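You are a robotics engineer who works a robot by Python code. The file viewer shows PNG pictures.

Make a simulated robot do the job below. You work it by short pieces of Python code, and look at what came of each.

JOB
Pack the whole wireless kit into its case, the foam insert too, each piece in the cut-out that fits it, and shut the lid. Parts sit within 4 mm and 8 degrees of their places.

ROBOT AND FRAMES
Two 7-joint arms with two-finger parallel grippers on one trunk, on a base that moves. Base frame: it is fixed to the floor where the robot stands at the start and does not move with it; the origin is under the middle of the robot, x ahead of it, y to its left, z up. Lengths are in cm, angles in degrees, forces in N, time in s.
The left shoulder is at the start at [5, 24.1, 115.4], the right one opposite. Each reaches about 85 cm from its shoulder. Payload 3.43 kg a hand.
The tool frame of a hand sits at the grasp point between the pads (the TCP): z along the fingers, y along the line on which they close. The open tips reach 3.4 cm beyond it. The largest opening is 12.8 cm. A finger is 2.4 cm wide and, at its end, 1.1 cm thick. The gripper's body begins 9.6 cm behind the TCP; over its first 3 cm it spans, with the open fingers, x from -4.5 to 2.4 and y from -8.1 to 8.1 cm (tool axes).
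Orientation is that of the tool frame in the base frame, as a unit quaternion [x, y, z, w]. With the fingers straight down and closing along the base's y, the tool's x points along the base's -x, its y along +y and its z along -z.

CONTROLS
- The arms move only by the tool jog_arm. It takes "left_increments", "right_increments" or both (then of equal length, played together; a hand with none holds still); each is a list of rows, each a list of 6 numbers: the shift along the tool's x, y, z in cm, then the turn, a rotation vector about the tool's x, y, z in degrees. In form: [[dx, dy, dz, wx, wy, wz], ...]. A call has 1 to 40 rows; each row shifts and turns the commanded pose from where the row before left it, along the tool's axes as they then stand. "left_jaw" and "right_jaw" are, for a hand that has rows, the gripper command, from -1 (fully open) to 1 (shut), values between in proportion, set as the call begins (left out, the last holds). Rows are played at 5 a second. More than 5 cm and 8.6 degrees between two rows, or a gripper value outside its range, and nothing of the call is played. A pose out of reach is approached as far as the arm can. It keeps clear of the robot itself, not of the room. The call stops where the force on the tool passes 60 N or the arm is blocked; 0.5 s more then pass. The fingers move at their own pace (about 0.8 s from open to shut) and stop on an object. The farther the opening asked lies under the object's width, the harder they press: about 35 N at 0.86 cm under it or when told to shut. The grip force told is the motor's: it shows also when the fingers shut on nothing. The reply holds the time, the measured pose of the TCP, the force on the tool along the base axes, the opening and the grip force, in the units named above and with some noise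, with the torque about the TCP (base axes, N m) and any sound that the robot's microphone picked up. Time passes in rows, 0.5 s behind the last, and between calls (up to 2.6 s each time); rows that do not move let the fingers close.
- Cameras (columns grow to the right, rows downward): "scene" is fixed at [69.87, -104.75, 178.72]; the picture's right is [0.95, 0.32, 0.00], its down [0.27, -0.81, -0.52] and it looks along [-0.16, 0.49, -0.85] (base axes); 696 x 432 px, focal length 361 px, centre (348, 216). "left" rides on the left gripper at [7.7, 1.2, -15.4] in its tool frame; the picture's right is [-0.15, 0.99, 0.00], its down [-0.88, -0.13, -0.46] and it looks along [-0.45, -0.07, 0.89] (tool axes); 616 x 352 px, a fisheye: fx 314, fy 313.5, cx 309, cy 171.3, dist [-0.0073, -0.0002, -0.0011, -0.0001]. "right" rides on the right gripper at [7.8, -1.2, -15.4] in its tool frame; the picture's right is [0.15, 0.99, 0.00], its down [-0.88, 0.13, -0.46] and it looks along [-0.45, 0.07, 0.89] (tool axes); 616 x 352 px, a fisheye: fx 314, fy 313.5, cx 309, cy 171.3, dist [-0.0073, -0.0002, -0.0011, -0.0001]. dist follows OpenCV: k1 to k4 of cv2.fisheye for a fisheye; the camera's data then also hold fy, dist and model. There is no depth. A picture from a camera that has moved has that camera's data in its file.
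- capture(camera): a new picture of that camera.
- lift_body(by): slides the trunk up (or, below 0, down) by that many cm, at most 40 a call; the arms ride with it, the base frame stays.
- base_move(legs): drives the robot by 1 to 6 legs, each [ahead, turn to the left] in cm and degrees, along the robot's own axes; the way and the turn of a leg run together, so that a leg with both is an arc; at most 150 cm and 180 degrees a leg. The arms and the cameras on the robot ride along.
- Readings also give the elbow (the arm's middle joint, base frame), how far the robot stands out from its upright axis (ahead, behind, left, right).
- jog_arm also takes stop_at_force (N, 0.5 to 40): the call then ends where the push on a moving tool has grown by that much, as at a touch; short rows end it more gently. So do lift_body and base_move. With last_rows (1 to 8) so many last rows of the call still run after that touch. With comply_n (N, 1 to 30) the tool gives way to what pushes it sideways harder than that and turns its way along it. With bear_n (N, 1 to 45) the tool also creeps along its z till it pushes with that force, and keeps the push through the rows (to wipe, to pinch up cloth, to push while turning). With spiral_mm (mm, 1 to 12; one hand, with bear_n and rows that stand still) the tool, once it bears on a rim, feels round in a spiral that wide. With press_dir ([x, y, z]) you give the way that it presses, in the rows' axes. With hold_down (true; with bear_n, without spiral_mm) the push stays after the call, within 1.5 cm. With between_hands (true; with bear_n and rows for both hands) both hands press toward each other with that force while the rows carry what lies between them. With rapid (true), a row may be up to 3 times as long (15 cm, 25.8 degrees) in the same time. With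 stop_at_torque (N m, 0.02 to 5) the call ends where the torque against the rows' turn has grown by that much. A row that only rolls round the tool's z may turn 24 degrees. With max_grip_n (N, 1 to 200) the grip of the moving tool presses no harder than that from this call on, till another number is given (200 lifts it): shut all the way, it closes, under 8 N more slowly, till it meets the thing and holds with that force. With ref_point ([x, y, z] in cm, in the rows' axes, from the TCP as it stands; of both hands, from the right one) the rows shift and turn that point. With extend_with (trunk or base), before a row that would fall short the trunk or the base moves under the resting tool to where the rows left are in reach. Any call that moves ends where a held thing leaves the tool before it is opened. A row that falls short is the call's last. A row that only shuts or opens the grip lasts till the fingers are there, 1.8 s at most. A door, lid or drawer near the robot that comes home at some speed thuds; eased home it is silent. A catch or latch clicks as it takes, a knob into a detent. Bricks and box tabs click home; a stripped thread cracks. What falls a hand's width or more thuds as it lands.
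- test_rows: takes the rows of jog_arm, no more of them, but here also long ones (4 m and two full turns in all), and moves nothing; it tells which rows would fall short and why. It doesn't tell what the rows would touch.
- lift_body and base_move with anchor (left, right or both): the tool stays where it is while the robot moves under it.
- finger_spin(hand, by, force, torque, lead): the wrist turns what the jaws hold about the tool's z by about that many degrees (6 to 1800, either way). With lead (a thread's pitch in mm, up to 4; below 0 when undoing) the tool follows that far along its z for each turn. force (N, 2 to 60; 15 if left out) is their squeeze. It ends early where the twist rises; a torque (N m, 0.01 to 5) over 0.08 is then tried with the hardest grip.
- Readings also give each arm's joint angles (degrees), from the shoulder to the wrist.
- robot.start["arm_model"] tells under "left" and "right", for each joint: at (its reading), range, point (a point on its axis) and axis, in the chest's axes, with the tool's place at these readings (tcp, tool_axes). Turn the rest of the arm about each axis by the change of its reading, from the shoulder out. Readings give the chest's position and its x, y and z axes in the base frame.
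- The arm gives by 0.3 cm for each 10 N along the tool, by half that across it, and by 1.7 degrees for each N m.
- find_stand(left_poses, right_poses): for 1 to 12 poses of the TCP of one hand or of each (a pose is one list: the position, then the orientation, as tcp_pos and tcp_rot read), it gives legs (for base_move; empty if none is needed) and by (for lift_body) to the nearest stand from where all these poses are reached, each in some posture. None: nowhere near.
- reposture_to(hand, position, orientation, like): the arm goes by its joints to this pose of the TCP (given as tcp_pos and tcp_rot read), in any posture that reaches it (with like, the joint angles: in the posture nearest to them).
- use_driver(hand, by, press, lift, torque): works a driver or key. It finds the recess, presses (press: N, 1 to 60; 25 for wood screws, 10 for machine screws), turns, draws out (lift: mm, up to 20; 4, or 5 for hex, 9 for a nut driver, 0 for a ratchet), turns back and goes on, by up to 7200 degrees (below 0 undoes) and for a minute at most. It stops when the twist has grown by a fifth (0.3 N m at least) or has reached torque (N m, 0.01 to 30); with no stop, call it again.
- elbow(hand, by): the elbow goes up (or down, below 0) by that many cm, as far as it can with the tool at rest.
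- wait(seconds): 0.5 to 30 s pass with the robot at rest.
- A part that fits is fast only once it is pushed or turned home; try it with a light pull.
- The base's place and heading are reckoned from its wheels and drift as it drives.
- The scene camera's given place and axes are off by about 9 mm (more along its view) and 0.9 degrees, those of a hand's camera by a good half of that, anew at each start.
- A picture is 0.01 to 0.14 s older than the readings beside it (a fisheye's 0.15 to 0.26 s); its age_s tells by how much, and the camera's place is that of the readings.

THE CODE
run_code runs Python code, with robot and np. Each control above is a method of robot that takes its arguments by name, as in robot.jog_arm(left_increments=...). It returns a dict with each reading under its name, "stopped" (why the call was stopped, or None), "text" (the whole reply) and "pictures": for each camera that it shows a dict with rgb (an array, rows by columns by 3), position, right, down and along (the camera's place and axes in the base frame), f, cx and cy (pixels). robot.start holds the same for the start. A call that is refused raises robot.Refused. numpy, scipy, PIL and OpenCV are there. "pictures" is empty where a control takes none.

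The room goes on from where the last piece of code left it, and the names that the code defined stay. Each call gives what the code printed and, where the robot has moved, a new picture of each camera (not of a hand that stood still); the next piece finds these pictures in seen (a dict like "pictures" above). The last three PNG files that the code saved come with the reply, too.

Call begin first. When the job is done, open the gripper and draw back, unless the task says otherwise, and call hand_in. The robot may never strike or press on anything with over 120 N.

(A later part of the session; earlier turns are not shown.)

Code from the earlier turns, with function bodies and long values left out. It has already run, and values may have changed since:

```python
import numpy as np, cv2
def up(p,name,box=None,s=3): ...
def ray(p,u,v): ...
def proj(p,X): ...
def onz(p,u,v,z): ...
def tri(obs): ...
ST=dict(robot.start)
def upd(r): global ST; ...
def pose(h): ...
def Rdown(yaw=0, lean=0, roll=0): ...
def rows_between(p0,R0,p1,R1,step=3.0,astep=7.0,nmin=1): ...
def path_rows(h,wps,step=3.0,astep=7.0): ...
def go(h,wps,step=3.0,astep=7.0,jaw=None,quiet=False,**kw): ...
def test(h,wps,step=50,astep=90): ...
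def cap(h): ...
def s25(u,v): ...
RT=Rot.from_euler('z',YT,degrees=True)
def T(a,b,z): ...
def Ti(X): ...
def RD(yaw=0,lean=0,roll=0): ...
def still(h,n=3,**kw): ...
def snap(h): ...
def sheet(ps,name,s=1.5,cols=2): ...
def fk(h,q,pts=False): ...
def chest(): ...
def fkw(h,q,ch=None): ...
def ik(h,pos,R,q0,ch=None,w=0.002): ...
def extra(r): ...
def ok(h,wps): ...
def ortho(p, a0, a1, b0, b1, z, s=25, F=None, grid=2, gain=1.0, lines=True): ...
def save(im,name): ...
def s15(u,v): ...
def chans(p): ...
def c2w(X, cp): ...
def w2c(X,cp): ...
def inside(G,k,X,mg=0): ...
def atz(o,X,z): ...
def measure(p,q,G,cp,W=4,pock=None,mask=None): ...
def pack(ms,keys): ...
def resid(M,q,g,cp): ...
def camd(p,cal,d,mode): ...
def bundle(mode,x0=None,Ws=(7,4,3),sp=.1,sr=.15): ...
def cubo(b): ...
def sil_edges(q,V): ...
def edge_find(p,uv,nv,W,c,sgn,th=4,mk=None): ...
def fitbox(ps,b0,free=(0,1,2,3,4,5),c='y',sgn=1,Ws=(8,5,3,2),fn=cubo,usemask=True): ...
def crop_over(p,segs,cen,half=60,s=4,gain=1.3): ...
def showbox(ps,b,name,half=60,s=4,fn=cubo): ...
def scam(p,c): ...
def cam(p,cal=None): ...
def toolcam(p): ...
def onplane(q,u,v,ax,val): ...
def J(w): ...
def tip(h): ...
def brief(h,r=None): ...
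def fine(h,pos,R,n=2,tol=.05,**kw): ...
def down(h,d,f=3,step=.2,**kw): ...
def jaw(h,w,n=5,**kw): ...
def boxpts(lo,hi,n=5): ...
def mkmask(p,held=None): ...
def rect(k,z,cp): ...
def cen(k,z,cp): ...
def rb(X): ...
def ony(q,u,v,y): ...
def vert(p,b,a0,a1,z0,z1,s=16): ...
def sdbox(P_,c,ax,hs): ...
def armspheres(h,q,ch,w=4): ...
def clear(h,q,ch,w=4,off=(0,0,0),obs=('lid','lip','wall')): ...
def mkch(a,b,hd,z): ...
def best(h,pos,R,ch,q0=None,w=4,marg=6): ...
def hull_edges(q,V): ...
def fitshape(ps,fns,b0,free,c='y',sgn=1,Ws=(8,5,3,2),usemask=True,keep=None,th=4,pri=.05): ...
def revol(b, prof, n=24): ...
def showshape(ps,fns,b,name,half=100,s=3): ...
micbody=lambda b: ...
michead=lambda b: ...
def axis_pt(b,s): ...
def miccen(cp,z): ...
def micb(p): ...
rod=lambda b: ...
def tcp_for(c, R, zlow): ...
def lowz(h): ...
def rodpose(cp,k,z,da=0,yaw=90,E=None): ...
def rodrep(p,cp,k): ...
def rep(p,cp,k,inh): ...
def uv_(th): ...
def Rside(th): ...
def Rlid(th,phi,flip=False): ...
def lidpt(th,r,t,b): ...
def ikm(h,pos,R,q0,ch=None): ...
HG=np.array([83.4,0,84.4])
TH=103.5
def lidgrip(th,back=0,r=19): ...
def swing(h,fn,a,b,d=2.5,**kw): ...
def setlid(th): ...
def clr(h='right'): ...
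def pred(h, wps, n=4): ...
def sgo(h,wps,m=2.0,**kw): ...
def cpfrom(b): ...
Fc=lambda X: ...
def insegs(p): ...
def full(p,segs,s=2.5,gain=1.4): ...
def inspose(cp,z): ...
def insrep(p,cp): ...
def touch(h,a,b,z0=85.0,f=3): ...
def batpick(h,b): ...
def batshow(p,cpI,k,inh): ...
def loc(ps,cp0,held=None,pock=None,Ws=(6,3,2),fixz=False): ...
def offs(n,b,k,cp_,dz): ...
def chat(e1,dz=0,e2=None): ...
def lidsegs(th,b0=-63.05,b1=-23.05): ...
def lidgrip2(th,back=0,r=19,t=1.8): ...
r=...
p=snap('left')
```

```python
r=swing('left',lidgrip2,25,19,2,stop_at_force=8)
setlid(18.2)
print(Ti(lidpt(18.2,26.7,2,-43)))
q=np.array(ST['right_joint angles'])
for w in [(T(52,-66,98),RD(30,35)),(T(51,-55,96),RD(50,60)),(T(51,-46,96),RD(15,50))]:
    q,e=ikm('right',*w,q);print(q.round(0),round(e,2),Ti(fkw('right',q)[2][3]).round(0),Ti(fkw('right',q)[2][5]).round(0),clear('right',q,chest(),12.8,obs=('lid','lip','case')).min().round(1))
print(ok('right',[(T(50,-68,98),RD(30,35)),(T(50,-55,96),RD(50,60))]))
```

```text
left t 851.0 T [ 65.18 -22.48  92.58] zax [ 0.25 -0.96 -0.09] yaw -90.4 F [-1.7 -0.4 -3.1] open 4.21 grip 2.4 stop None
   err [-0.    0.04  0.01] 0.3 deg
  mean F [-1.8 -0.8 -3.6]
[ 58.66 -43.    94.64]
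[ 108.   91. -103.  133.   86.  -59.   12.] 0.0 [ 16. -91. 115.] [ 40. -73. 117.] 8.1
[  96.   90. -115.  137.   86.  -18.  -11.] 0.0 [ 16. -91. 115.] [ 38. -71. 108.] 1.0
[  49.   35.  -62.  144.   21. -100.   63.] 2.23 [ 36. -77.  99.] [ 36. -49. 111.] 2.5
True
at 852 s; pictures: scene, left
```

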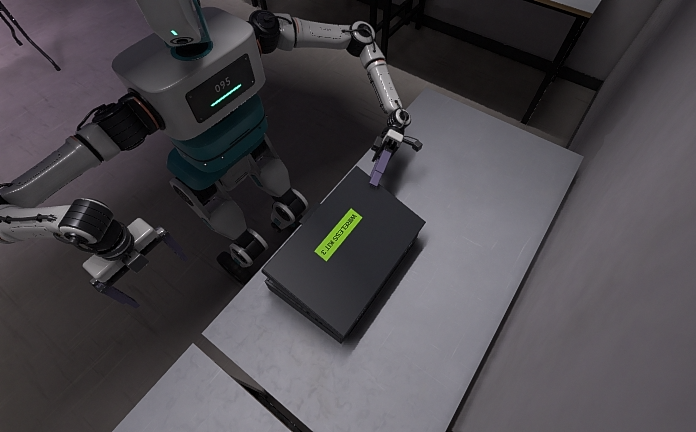

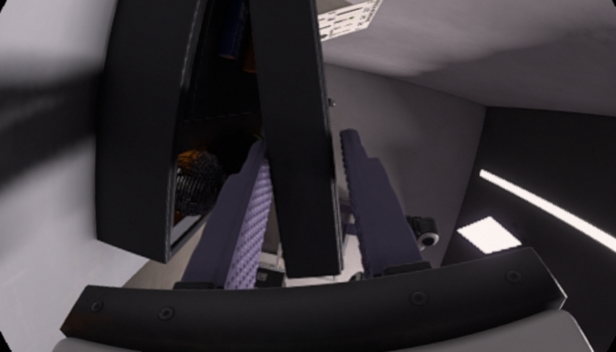

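```python
jaw('right',3.0,n=16)
wps=[(T(50,-70,98),RD(30,35)),(T(50,-59,96),RD(55,60))]
sgo('right',wps,m=3,step=2,astep=5,stop_at_force=8)
pR1=snap('right');save(full(pR1,lidsegs(18.2),2.2,2.0),'n.png');save(full(pR1,[],2.2,2.0),'n2.png')
```

```text
> left_mean force: [-1.42, 0.34, -2.77]
  > right_mean force: [0.04, 0.01, -0.01]
right t 860.4 T [ 43.32 -79.29 102.05] zax [-0.  0. -1.] yaw -0.3 F [-0.9  0.1 -0.3] open 3.49 grip 0.1 stop None
  predicted [17.7 15.  12.3  9.8  8.   6.3  5.5  5.3]
right t 870.1 T [ 50.27 -59.11  96.2 ] zax [ 0.5   0.71 -0.5 ] yaw 54.8 F [0.1 0.1 0. ] open 2.99 grip 0.1 stop None
   err [ 0.23 -0.19  0.2 ] 0.2 deg
  clearance 5.3 at 37 elbow [ 13. -90. 114.] [108.2, 97.5, -124.2, 131.2, 119.9, -27.7, -49.9]
at 871 s; pictures: scene, right, n.png, n2.png
```

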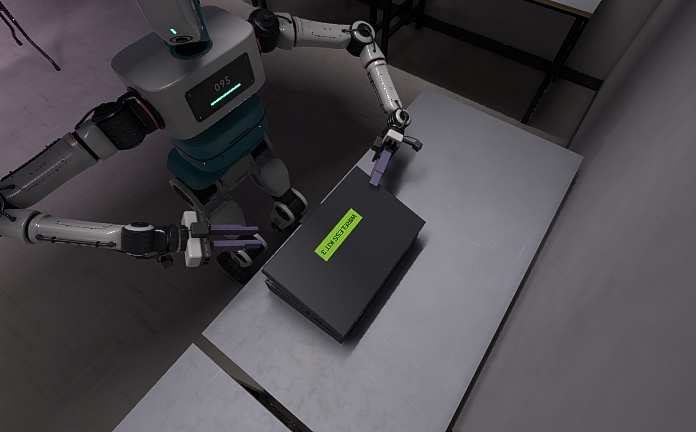

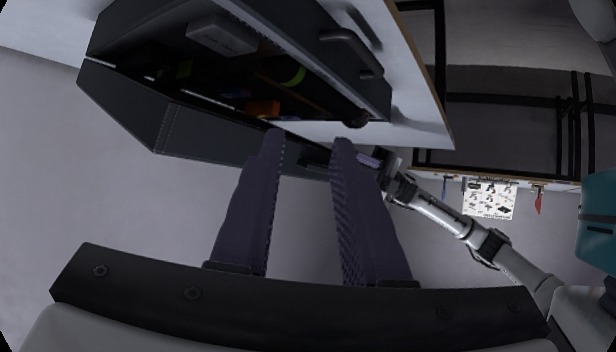

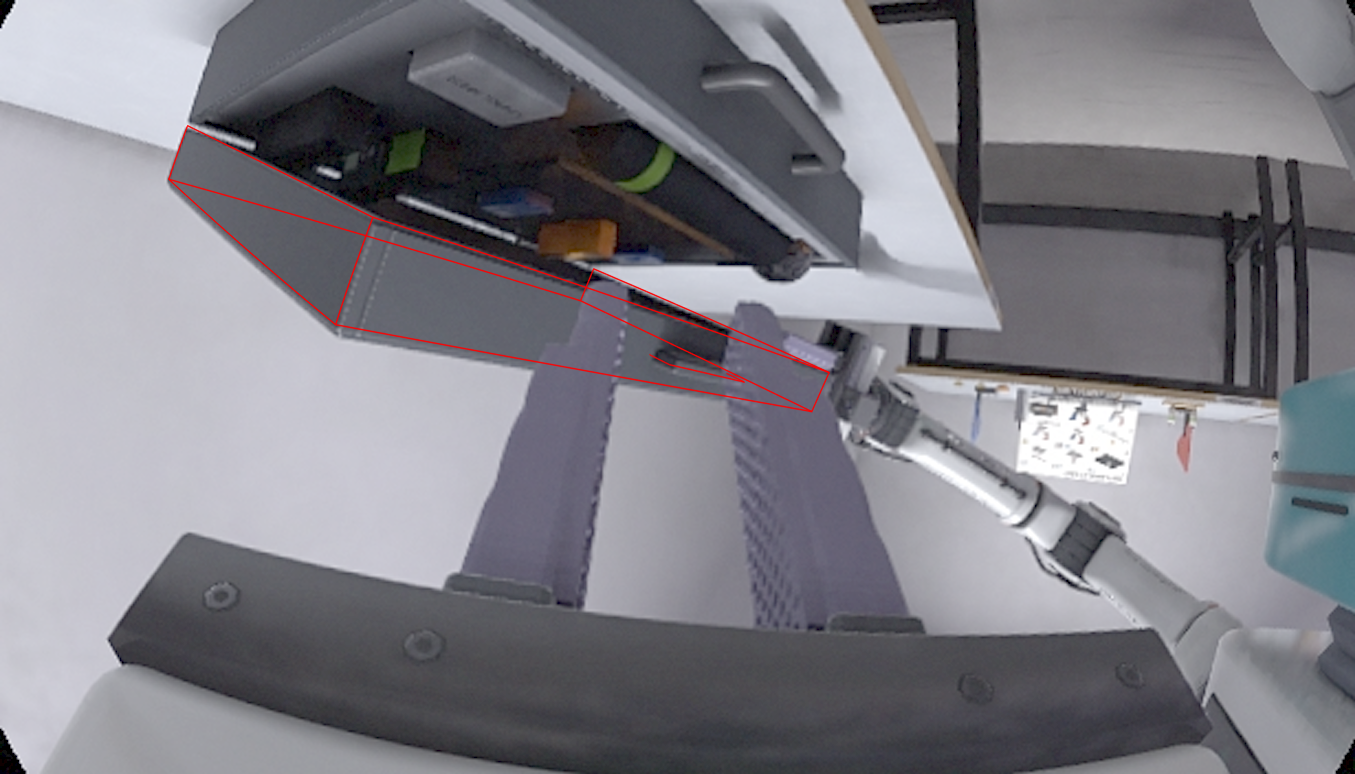

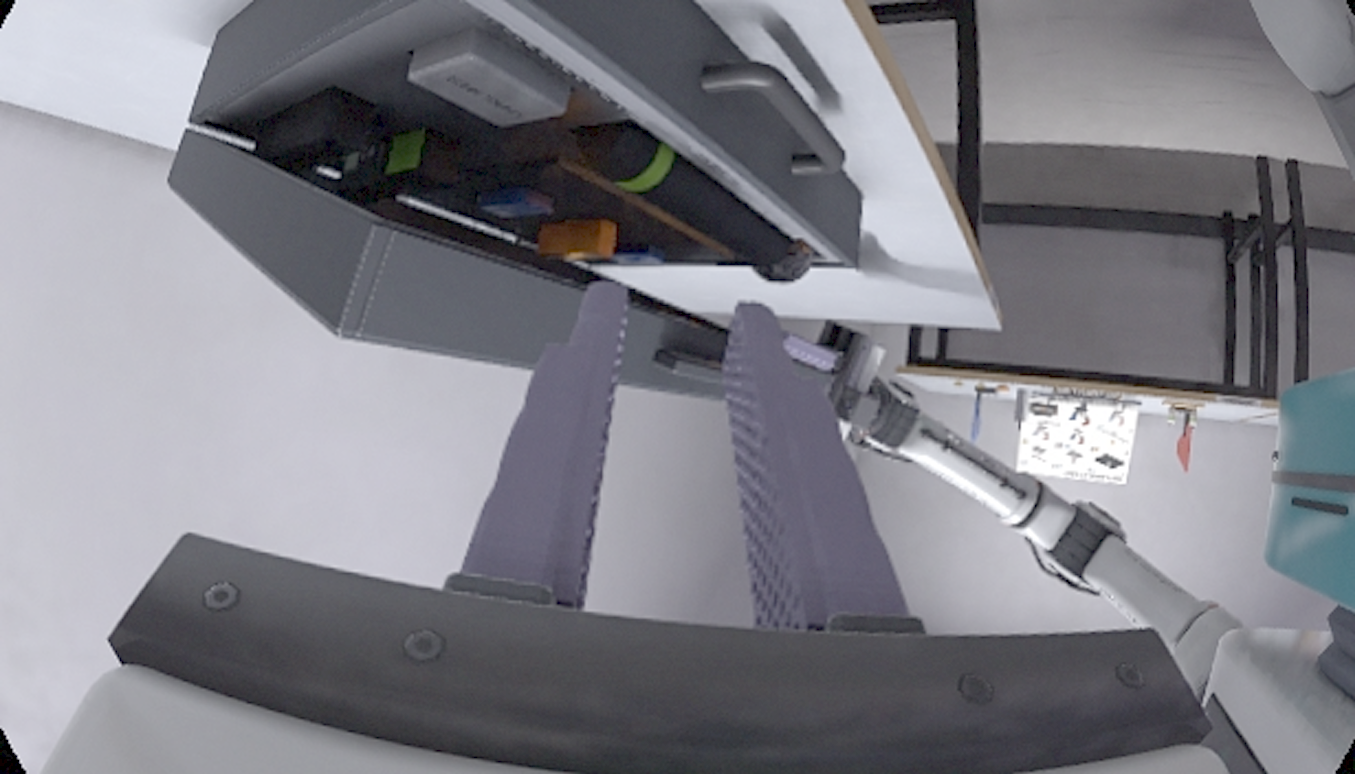

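```python
q,e=ik('left',*lidgrip2(19),ST['left_joint angles'],chat(5.4,0,-35.2),w=.01);print(q.round(0),e)
r=upd(robot.base_move(legs=[[-6,0]],anchor='left'));extra(r);print(r['stopped'],Ti(chest()[0]));brief('left');print(ST['left_joint angles'])
q=np.array(ST['right_joint angles'])
for w in [(T(48,-52,97),RD(25,50)),(T(51,-43,96),RD(0,50)),(T(55.5,-43,95.5),RD(0,50)),(T(54.3,-43,86.3),RD(0,50))]:
    q,e=ik('right',*w,q,w=.01);print(q.round(0),round(e,2),Ti(fkw('right',q)[2][3]).round(0),Ti(fkw('right',q)[2][5]).round(0))
print(ok('right',[(T(48,-52,97),RD(25,50)),(T(51,-43,96),RD(0,50)),(T(55.5,-43,95.5),RD(0,50)),(T(54.3,-43,86.3),RD(0,50))]))
```

```text
[ 66.  46. -90.  64.   2.  55.  -6.] 0.015458974057450408
None [  5.62 -34.89 115.68]
left t 872.8 T [ 65.13 -22.67  92.6 ] zax [ 0.24 -0.97 -0.09] yaw -90.6 F [-1.2  0.9 -3.3] open 4.21 grip 2.1 stop None
[65.4, 45.9, -88.7, 64.7, 1.3, 54.3, -5.5]
[ 91.  68. -99. 141.  42. -53.  62.] 1.76 [ 22. -88. 116.] [ 34. -60. 112.]
[ 86.  27. -96. 132.  33. -97. 101.] 0.03 [ 38. -73. 113.] [ 33. -43. 111.]
[ 86.  28. -96. 123.  33. -90.  96.] 0.0 [ 37. -73. 113.] [ 37. -43. 111.]
[  76.   26. -105.  120.   18.  -86.  102.] 0.01 [ 37. -72. 108.] [ 36. -43. 101.]
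TEST: right hand would fall short: row 2, 3, 4 (row 2: joint 4 at its end (1 is at the shoulder); short by 1.9 cm and 8.0 degrees; another posture of the arm reaches the last pose; with extend_with the robot looks for a place from which the rows are in reach)
False
at 873 s; pictures: scene, right
```

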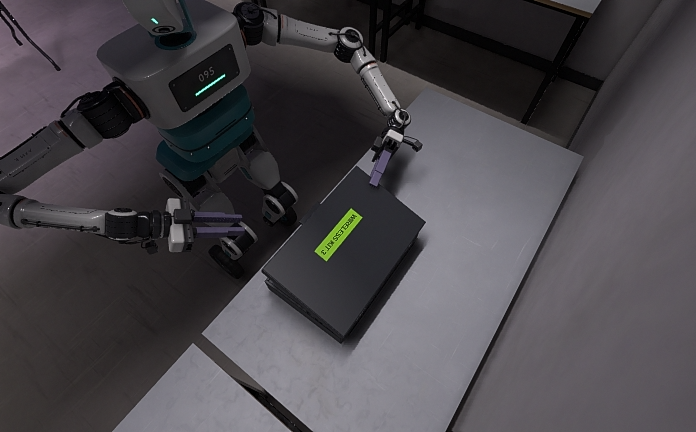

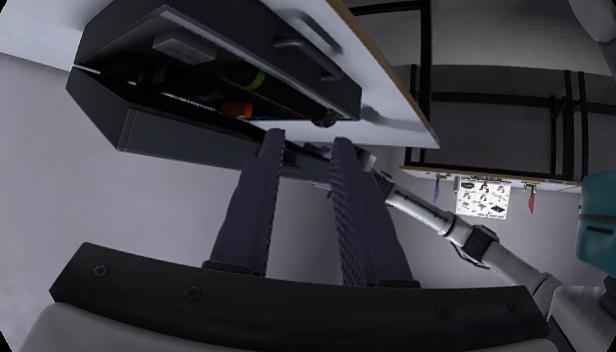

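```python
wps=[(T(50,-56,96),RD(45,40)),(T(51,-49,96),RD(15,30)),(T(51.5,-43,96),RD(0,48))]
sgo('right',wps,m=2,step=2,astep=5,stop_at_force=8)
pR2=snap('right')
def up(im): return np.ascontiguousarray(im[::-1,::-1])
save(up(full(pR2,lidsegs(18.2),2.2,2.0)),'n.png');save(up(full(pR2,[],4,2.2)[300:1100,600:1900]),'n2.png')
```

```text
predicted [9.8 8.4 7.  5.7 5.6 5.6 5.6 5.1 4.4 4.  4.  3.9]
right t 881.1 T [ 51.66 -43.06  95.97] zax [ 0.74 -0.   -0.67] yaw -0.1 F [ 0.4  0.2 -0.7] open 2.99 grip 0.1 stop None
   err [ 0.13 -0.1  -0.03] 0.1 deg
  clearance 3.8 at 37 elbow [ 38. -71. 122.] [104.6, 23.6, -111.4, 129.8, 43.6, -84.6, 112.5]
at 882 s; pictures: scene, right, n.png, n2.png
```

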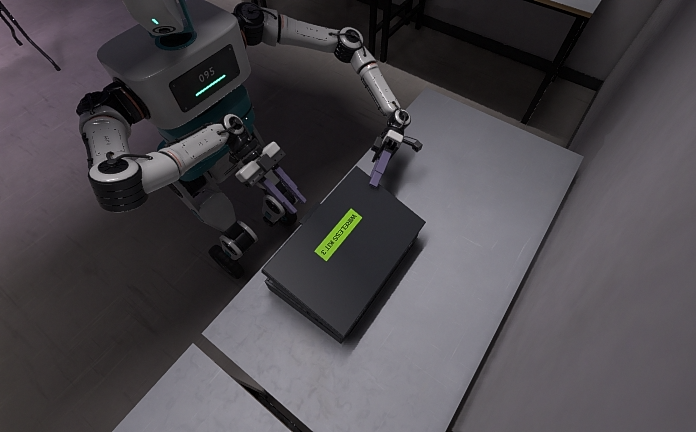

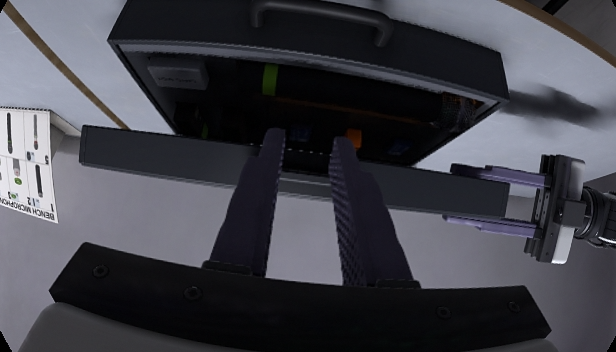

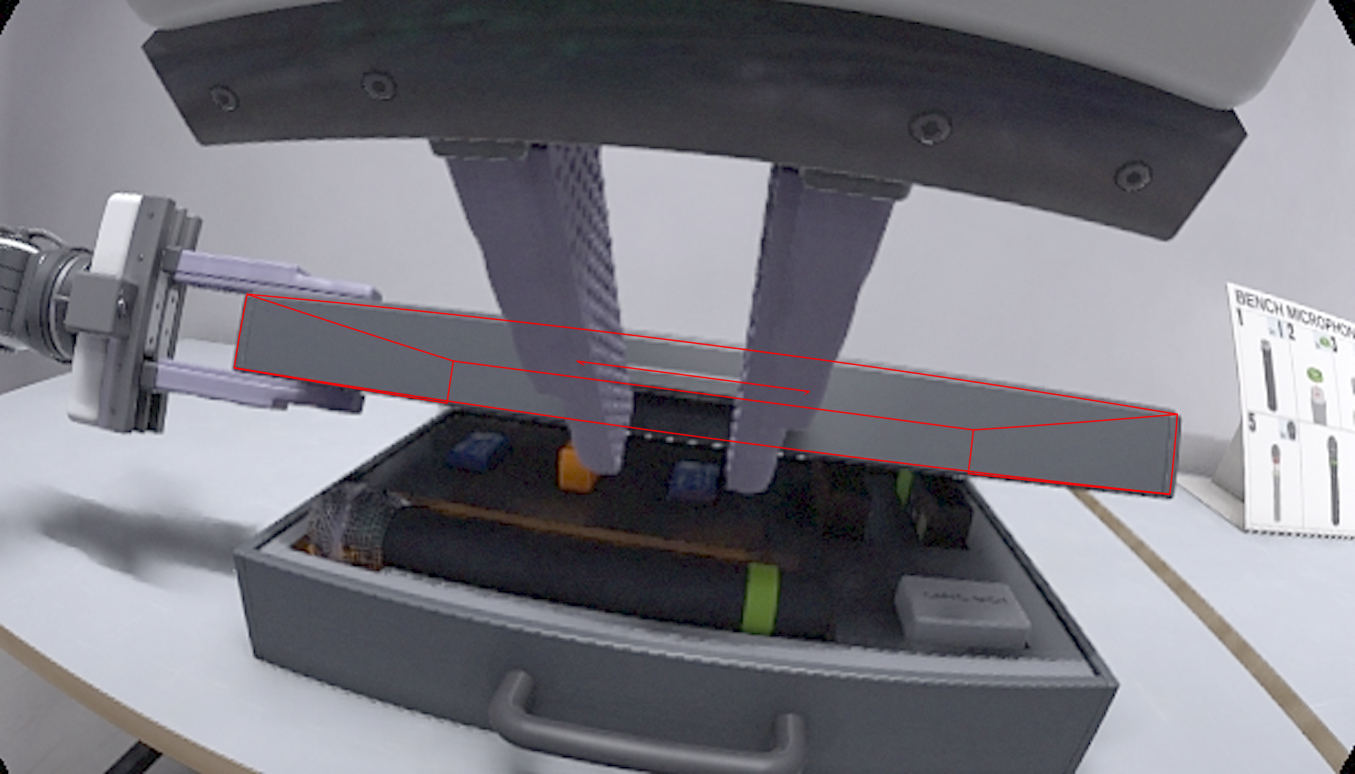

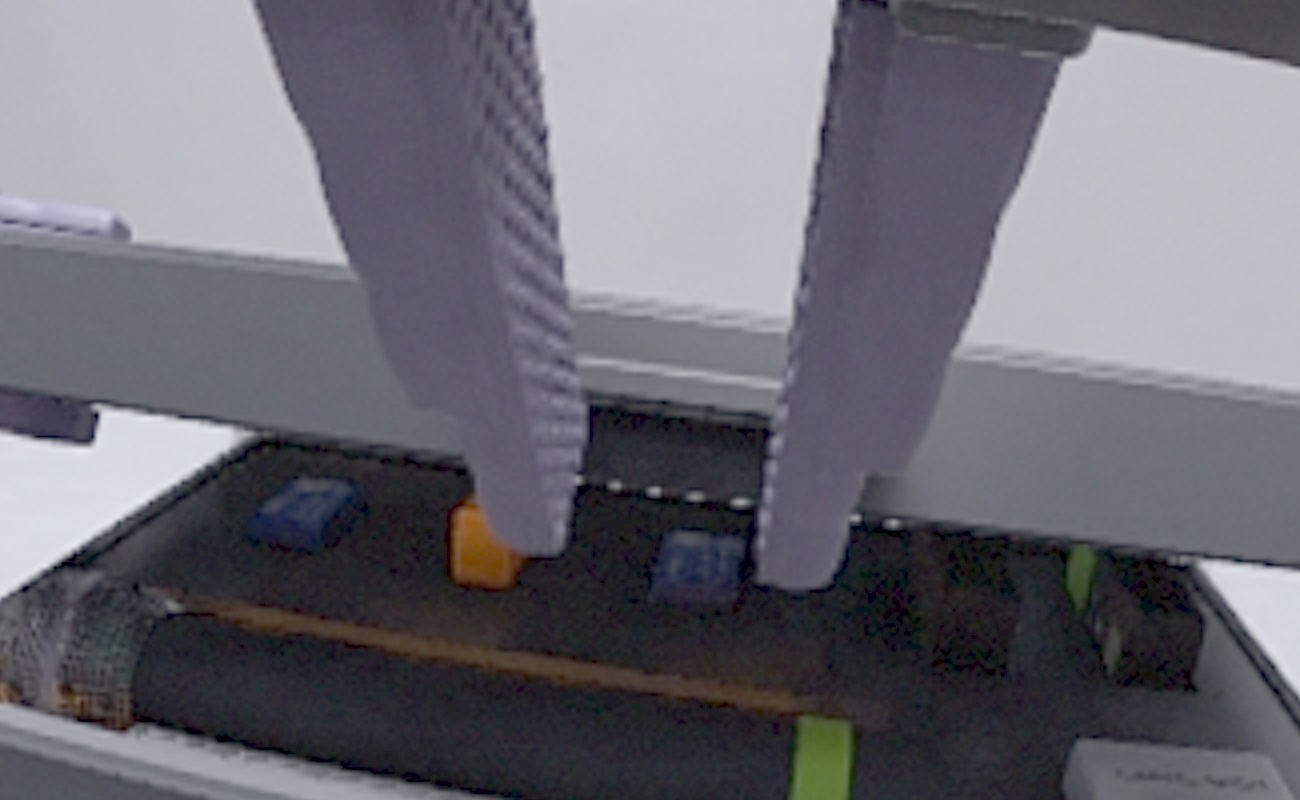

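```python
def rtview(p,th,b,r0=23,r1=30,t0=-1.5,t1=5,s=90):
    q=cam(p);Rr=r0+(np.arange(int((r1-r0)*s))+.5)/s;Tt=t1-(np.arange(int((t1-t0)*s))+.5)/s
    RR,TT=np.meshgrid(Rr,Tt);u,n=uv_(th)
    P=RT.apply(HG+RR.reshape(-1,1)*u+TT.reshape(-1,1)*n+[0,b,0]);uv=proj(q,P).reshape(*RR.shape,2).astype(np.float32)
    im=cv2.remap(p['rgb'],uv[...,0],uv[...,1],cv2.INTER_CUBIC);im=np.ascontiguousarray((255*np.clip(im/110.,0,1)**(1/1.5)).astype(np.uint8))
    for r_ in np.arange(np.ceil(r0),r1):
        cv2.putText(im,'%g'%r_,(int((r_-r0)*s),14),0,.5,(0,255,255),1)
        for t_ in np.arange(np.ceil(t0),t1): cv2.circle(im,(int((r_-r0)*s),int((t1-t_)*s)),2,(0,255,255),-1);cv2.putText(im,'%g'%t_,(2,int((t1-t_)*s)),0,.5,(0,255,255),1)
    return im
save(np.hstack([rtview(pR1,18.2,-47),rtview(pR1,18.2,-63.05)]),'n.png')
def btview(p,th,r,b0=-52,b1=-34,t0=-1.5,t1=5,s=70):
    q=cam(p);B=b1-(np.arange(int((b1-b0)*s))+.5)/s;Tt=t1-(np.arange(int((t1-t0)*s))+.5)/s
    BB,TT=np.meshgrid(B,Tt);u,n=uv_(th)
    P=RT.apply(HG+r*u+TT.reshape(-1,1)*n+BB.reshape(-1,1)*np.array([0,1,0]));uv=proj(q,P).reshape(*BB.shape,2).astype(np.float32)
    im=cv2.remap(p['rgb'],uv[...,0],uv[...,1],cv2.INTER_CUBIC);im=np.ascontiguousarray((255*np.clip(im/110.,0,1)**(1/1.5)).astype(np.uint8))
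    for b_ in np.arange(np.ceil(b0),b1):
        cv2.putText(im,'%g'%b_,(int((b1-b_)*s),14),0,.5,(0,255,255),1)
        for t_ in np.arange(np.ceil(t0),t1): cv2.circle(im,(int((b1-b_)*s),int((t1-t_)*s)),2,(0,255,255),-1);cv2.putText(im,'%g'%t_,(2,int((t1-t_)*s)),0,.5,(0,255,255),1)
    return im
save(np.vstack([btview(pR2,18.2,27.3),btview(pR1,18.2,27.3)]),'n2.png')
```

```text
at 882 s; pictures: n.png, n2.png
```

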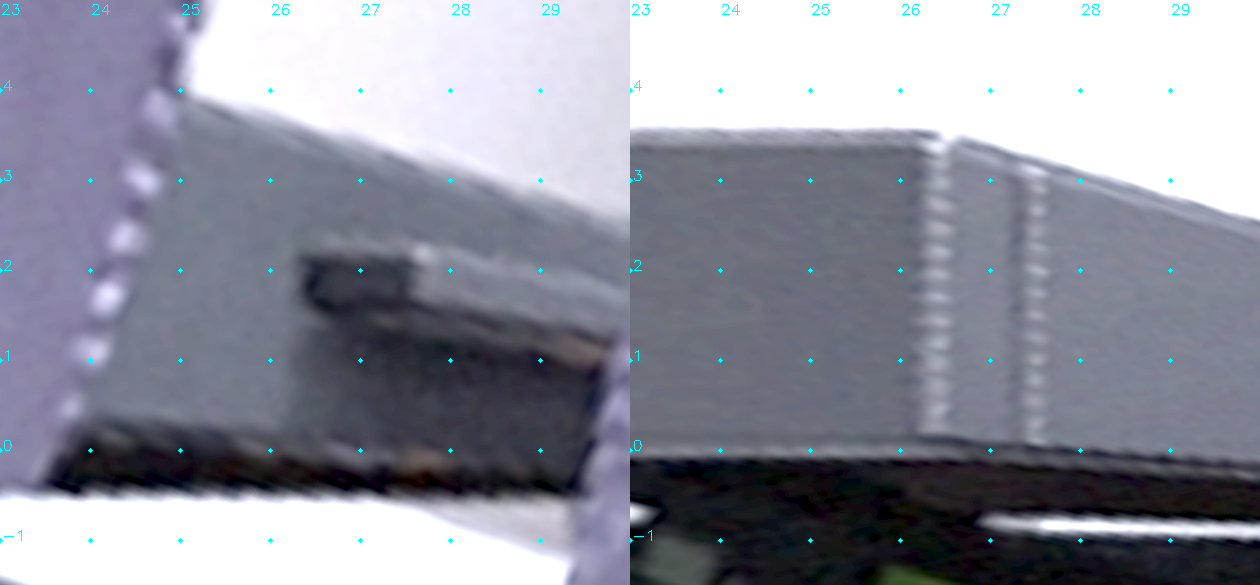

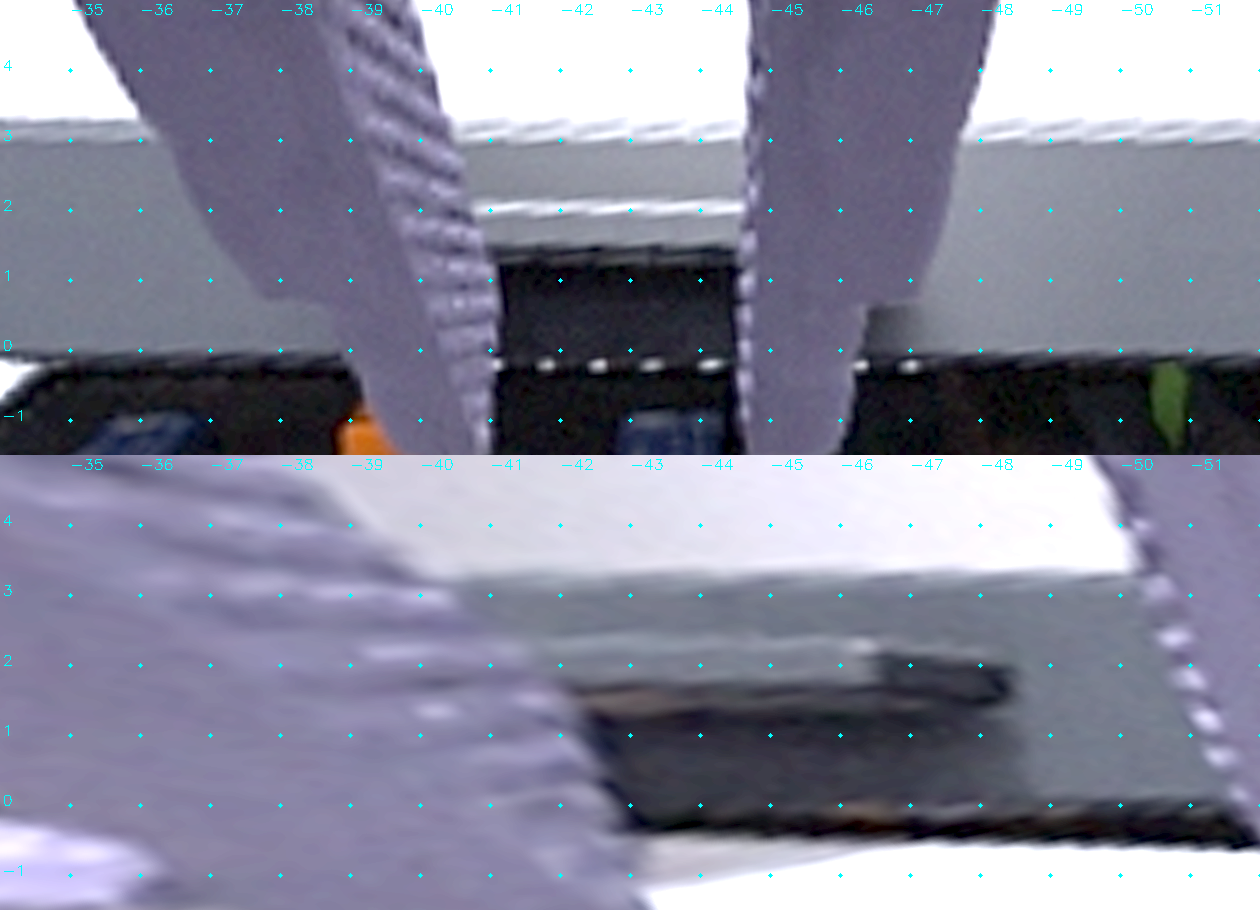

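```python
def rlip(th,r,t,lean):
    R=RD(0,lean);return lidpt(th,r,t,-42.9)-R.apply([-1.2,0,3.4]),R
def corner(th):
    p,R=pose('right');c=Ti(p+R.apply([-1.2,0,3.4]))-HG;u,n=uv_(th);return round(c@u,2),round(c@n,2)
def Fs():
    upd(robot.wait(seconds=1.0));print('  L',Ti(ST['left_wrist_force']).round(1),'R',Ti(ST['right_wrist_force']).round(1))
print(corner(18.2))
assert ok('right',[rlip(18.2,29,.7,54),rlip(18.2,26.6,.7,54),rlip(10,26.6,1.2,58),rlip(0,26.6,.5,62)])
go('right',rlip(18.2,28.6,.7,54),step=1,astep=3,stop_at_force=4)
fine('right',*rlip(18.2,28.6,.7,54),n=1)
print(corner(18.2));Fs()
r=go('right',rlip(18.2,26.0,.7,54),step=.1,stop_at_force=2.0)
print(corner(18.2));Fs();print(corner(18.2))
pR3=snap('right');save(up(full(pR3,[],4,2.2)[300:1100,600:1900]),'n2.png')
```

```text
(np.float64(30.19), np.float64(0.78))
right t 883.3 T [ 52.9  -43.01  95.06] zax [ 0.81 -0.   -0.59] yaw -0.4 F [-0.3 -2.   0.3] open 2.99 grip 0.1 stop None
   err [-0.12 -0.08  0.03] 0.5 deg
right t 883.7 T [ 52.99 -42.96  94.96] zax [ 0.81  0.   -0.59] yaw 0.2 F [ 0.1  0.3 -0.6] open 2.99 grip 0.1 stop None
   err [-0.   -0.06 -0.07] 0.31 deg
(np.float64(28.58), np.float64(0.64))
  L [-1.  -0.3 -3.5] R [-0.7 -0.1 -0.2]
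  > stopped in row 23 (right hand): the force on the tool changed by as much as was asked; the commanded pose now lies on the row's line, as far along as the tool got
right t 889.8 T [ 54.94 -42.79  94.55] zax [ 0.81 -0.   -0.59] yaw 0.1 F [-1.2  0.1  0.3] open 2.99 grip 0.0 stop stopped in row 23 (right hand): the force on the tool changed by as much as was asked; the commanded pose now lies on the row's line, as far along as the tool got
   err [-0.47  0.26  0.34] 0.2 deg
(np.float64(26.6), np.float64(0.86))
  L [-0.5  0.2 -1.7] R [-0.3 -0.2  0.3]
(np.float64(26.61), np.float64(0.86))
at 892 s; pictures: scene, right, n2.png
```

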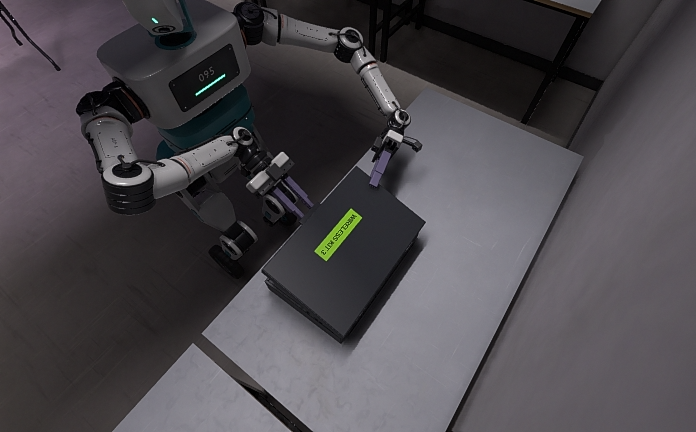

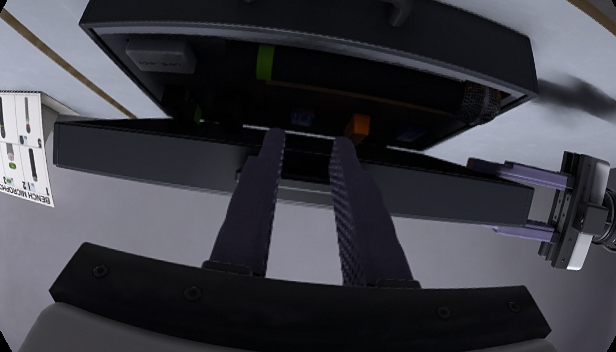

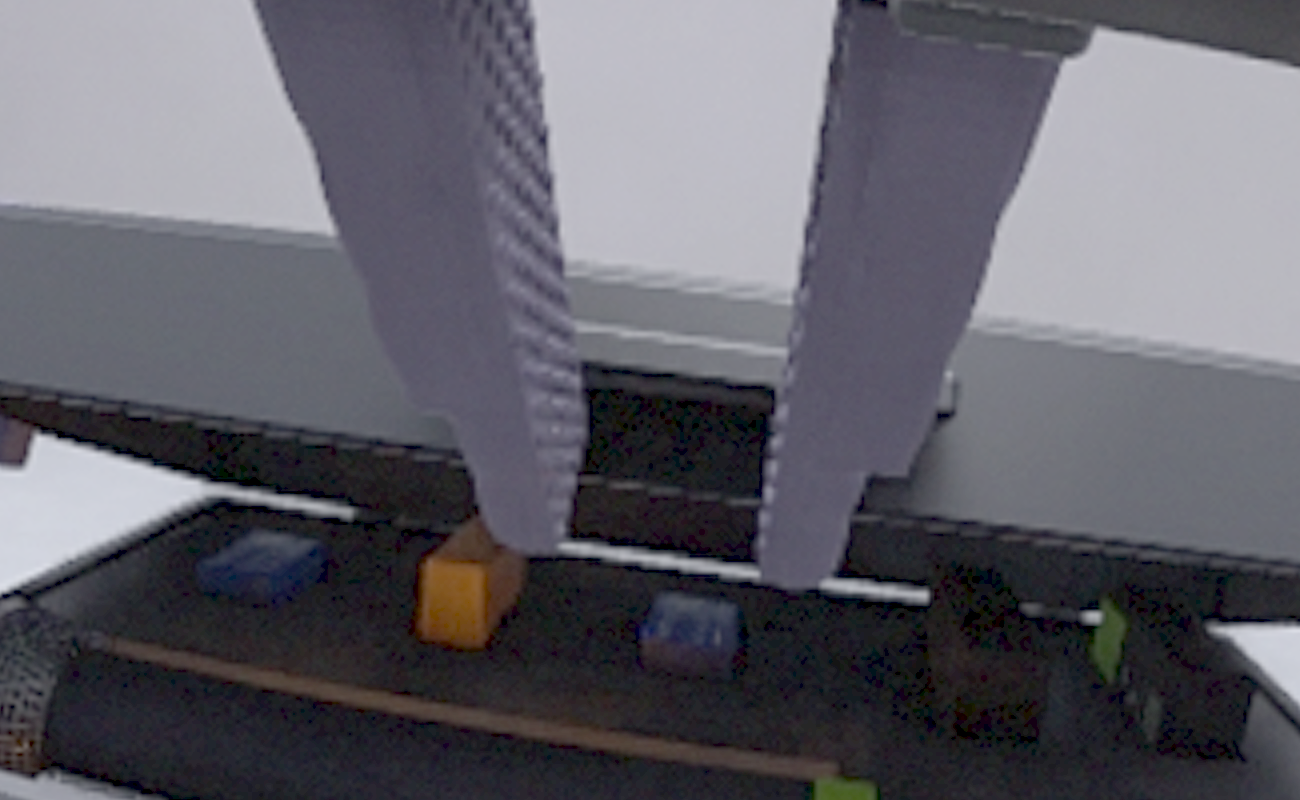

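```python
def Fs():
    upd(robot.wait(seconds=1.2));print('  L',Ti(ST['left_mean force']).round(2),'R',Ti(ST['right_mean force']).round(2),'Lgrip',ST['left_grasp_force'])
Fs()
for t_ in (1.0,1.3,1.6):
    go('right',rlip(18.2,26.72,t_,54),step=.1,stop_at_force=6,quiet=True);print(corner(18.2),ST['stopped']);Fs()
pR3=snap('right');save(up(full(pR3,[],2.2,2.0)),'n2.png')
p=snap('left');save(full(p,lidsegs(18.2),2.2,1.8),'n.png')
```

```text
L [-1.45 -0.27 -2.73] R [-0.46  0.16 -0.25] Lgrip 1.4
(np.float64(26.53), np.float64(0.79)) None
  L [-1.09 -0.27 -2.72] R [-0.01 -0.09  0.19] Lgrip 1.5
(np.float64(26.92), np.float64(1.19)) None
  L [ 0.31 -0.1  -0.04] R [-0.38  0.07 -2.41] Lgrip 0.0
(np.float64(26.72), np.float64(1.66)) None
  L [0.3  0.12 0.19] R [-2.83 -0.45 -1.3 ] Lgrip 0.0
at 902 s; pictures: scene, right, n2.png, n.png
```

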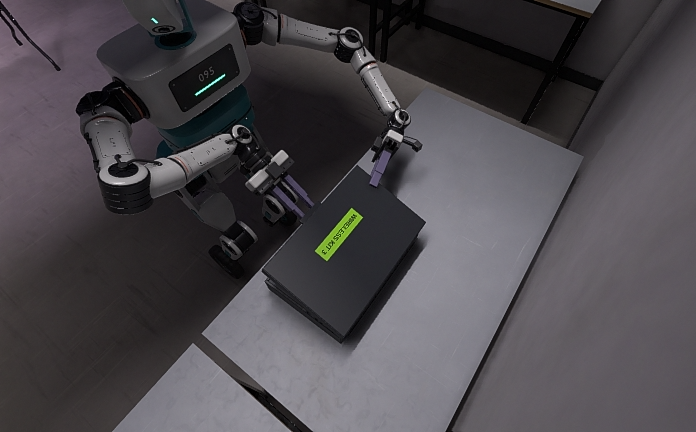

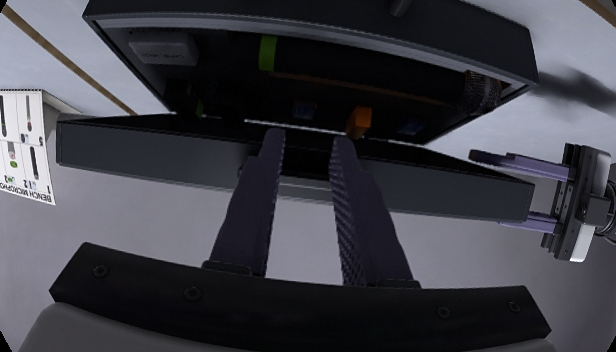

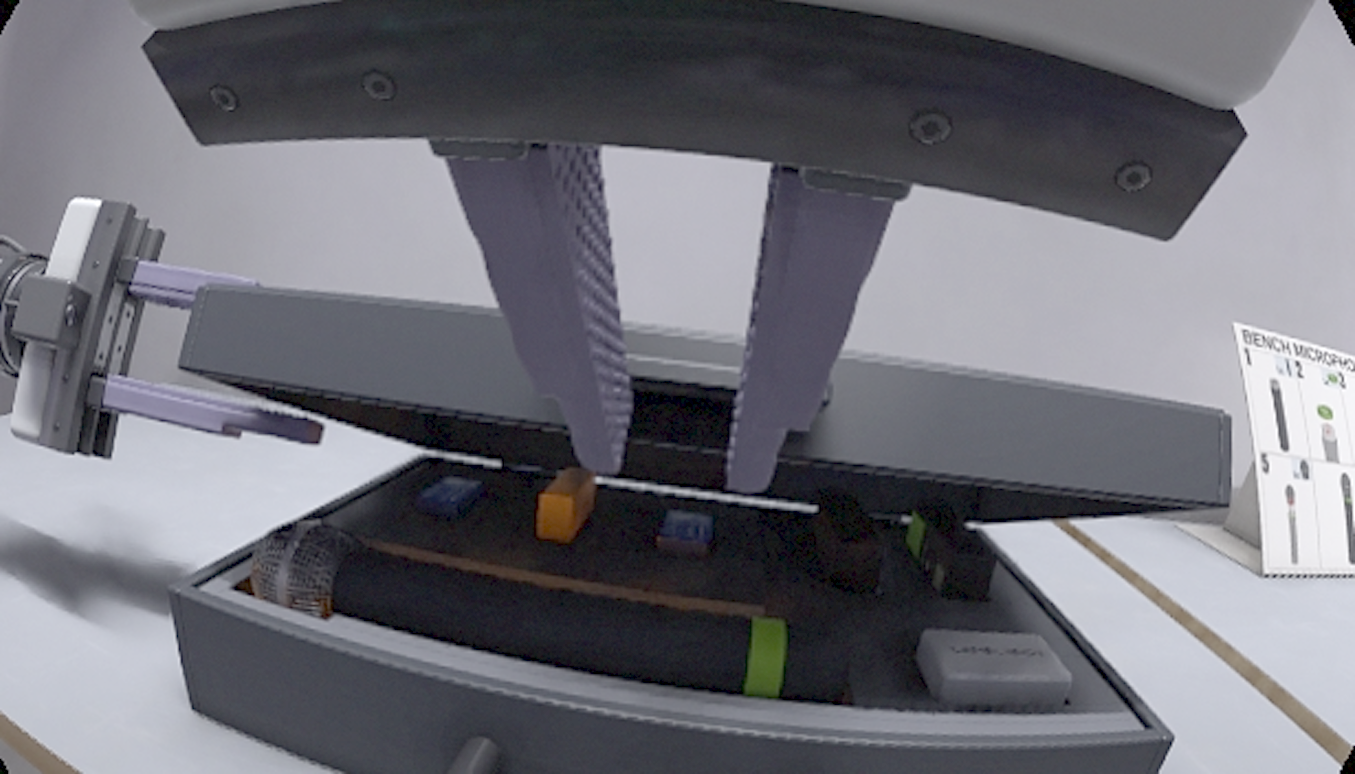

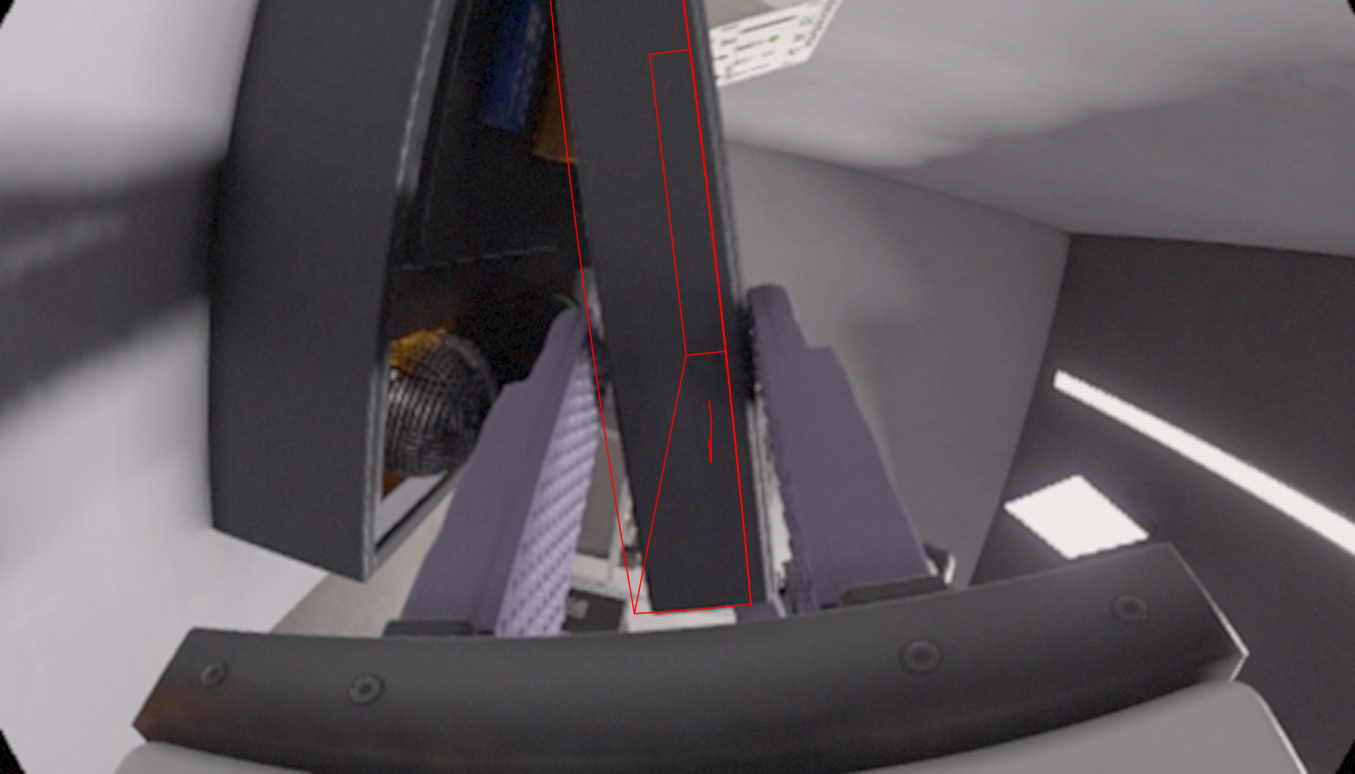

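```python
def toolview(p,x0=-3.5,x1=2.5,z0=-1,z1=5,y=0,s=110):
    pass
def lipcheck(p):
    q=cam(p);P,R=p['tcp'],p['R']
    # brightness along the line on the fingers' top plane, between the fingers
    zz=np.arange(-2,6,.02);ys=np.linspace(-1,.6,17)
    G=np.array([[P+R.apply([-1.2,y,z]) for z in zz] for y in ys]);uv=proj(q,G.reshape(-1,3)).reshape(len(ys),len(zz),2).astype(np.float32)
    im=cv2.remap(p['rgb'],uv[...,0],uv[...,1],cv2.INTER_LINEAR).astype(float).mean((0,2))
    print(' '.join('%.1f:%d'%(z,v) for z,v in zip(zz[50:330:5],im[50:330:5])))
lipcheck(pR3)
```

```text
-1.0:135 -0.9:127 -0.8:111 -0.7:99 -0.6:97 -0.5:93 -0.4:71 -0.3:61 -0.2:61 -0.1:62 0.0:61 0.1:61 0.2:60 0.3:60 0.4:59 0.5:58 0.6:61 0.7:78 0.8:97 0.9:88 1.0:65 1.1:56 1.2:55 1.3:55 1.4:56 1.5:56 1.6:56 1.7:51 1.8:32 1.9:12 2.0:3 2.1:2 2.2:4 2.3:5 2.4:5 2.5:4 2.6:3 2.7:1 2.8:0 2.9:0 3.0:0 3.1:0 3.2:0 3.3:0 3.4:0 3.5:0 3.6:0 3.7:1 3.8:1 3.9:1 4.0:1 4.1:1 4.2:1 4.3:1 4.4:1 4.5:1
at 902 s; pictures: none, as the robot has not moved
```

```python
jaw('left',5.4,n=6)
p,R=pose('left')
r=go('left',(p-R.apply([0,0,9]),R),step=1,stop_at_force=5)
Fs();print(corner(18.2))
pR3=snap('right');lipcheck(pR3)
```

```text
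> left_mean force: [0.17, -0.07, 0.06]
  > right_mean force: [-2.59, 0.2, -1.45]
left t 904.0 T [ 65.33 -22.59  92.4 ] zax [ 0.24 -0.97 -0.09] yaw -90.3 F [-0.6  0.5  0.3] open 5.38 grip 0.1 stop None
left t 908.0 T [ 62.96 -14.01  93.28] zax [ 0.24 -0.97 -0.09] yaw -90.3 F [-0.4 -0.7 -0.3] open 5.38 grip 0.0 stop None
   err [-0.2  -0.05  0.11] 0.0 deg
  L [-0.08 -0.13  0.07] R [-1.9  -0.65 -1.73] Lgrip 0.1
(np.float64(26.68), np.float64(1.55))
-1.0:125 -0.9:113 -0.8:99 -0.7:92 -0.6:91 -0.5:78 -0.4:60 -0.3:57 -0.2:57 -0.1:57 0.0:57 0.1:56 0.2:56 0.3:55 0.4:54 0.5:54 0.6:62 0.7:83 0.8:89 0.9:71 1.0:55 1.1:51 1.2:51 1.3:51 1.4:51 1.5:52 1.6:51 1.7:41 1.8:21 1.9:6 2.0:2 2.1:3 2.2:4 2.3:5 2.4:4 2.5:3 2.6:1 2.7:0 2.8:0 2.9:0 3.0:0 3.1:0 3.2:0 3.3:0 3.4:0 3.5:0 3.6:1 3.7:1 3.8:1 3.9:1 4.0:1 4.1:1 4.2:1 4.3:1 4.4:1 4.5:1
at 910 s; pictures: scene, left
```

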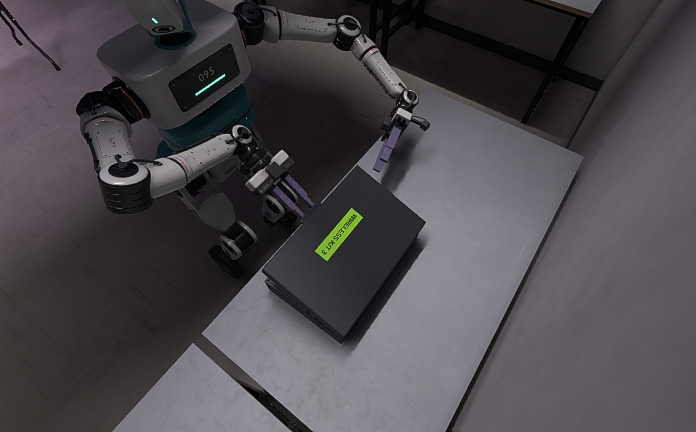

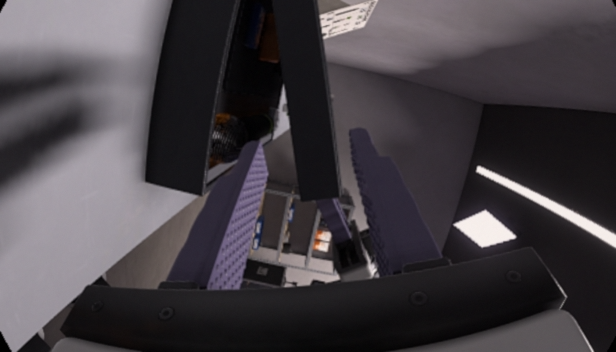

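```python
def rl(th): return rlip(th,26.72,1.04,54+(19.3-th)*.5)
r=swing('right',rl,19.3,11,.6,stop_at_force=7);print(corner(11));Fs();lipcheck(snap('right'))
if not r['stopped']:
    r=swing('right',rl,11,4,.6,stop_at_force=7);print(corner(4));Fs();pR3=snap('right');lipcheck(pR3)
    save(up(full(pR3,[],2.2,2.0)),'n2.png')
    p=snap('left');save(full(p,lidsegs(4),2.2,1.8),'n.png')
```

```text
right t 913.4 T [ 53.9  -42.99  91.37] zax [ 0.85 -0.01 -0.53] yaw -0.2 F [-0.8  0.8 -2.6] open 2.92 grip 0.0 stop None
   err [ 0.02 -0.1   0.08] 0.5 deg
  mean F [-1.8  0.6 -2.7]
(np.float64(26.69), np.float64(1.13))
  L [-0.15  0.44  0.04] R [-0.85  1.11 -2.43] Lgrip 0.1
-1.0:98 -0.9:96 -0.8:93 -0.7:61 -0.6:48 -0.5:48 -0.4:48 -0.3:48 -0.2:48 -0.1:47 0.0:47 0.1:46 0.2:45 0.3:44 0.4:47 0.5:69 0.6:97 0.7:93 0.8:62 0.9:44 1.0:42 1.1:42 1.2:43 1.3:43 1.4:43 1.5:41 1.6:30 1.7:13 1.8:4 1.9:3 2.0:6 2.1:9 2.2:9 2.3:6 2.4:3 2.5:1 2.6:1 2.7:1 2.8:1 2.9:1 3.0:1 3.1:1 3.2:1 3.3:1 3.4:1 3.5:1 3.6:1 3.7:2 3.8:2 3.9:2 4.0:2 4.1:2 4.2:2 4.3:2 4.4:2 4.5:2
right t 919.1 T [ 53.22 -42.79  87.74] zax [ 0.88  0.   -0.48] yaw 0.0 F [-1.8 -0.5 -1.9] open 2.98 grip 0.2 stop None
   err [-0.    0.12 -0.12] 0.2 deg
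  mean F [-1.1  0.5 -2.5]
(np.float64(26.75), np.float64(0.95))
  L [-0.14  0.26 -0.05] R [-1.41  0.33 -2.61] Lgrip 0.0
-1.0:96 -0.9:75 -0.8:38 -0.7:31 -0.6:33 -0.5:33 -0.4:33 -0.3:32 -0.2:32 -0.1:31 0.0:31 0.1:30 0.2:29 0.3:28 0.4:29 0.5:50 0.6:84 0.7:98 0.8:71 0.9:38 1.0:28 1.1:28 1.2:29 1.3:29 1.4:29 1.5:29 1.6:25 1.7:15 1.8:6 1.9:3 2.0:5 2.1:7 2.2:6 2.3:3 2.4:1 2.5:1 2.6:0 2.7:1 2.8:1 2.9:1 3.0:1 3.1:1 3.2:1 3.3:1 3.4:1 3.5:1 3.6:1 3.7:2 3.8:2 3.9:2 4.0:2 4.1:2 4.2:2 4.3:2 4.4:2 4.5:2
at 923 s; pictures: scene, right, n2.png, n.png
```

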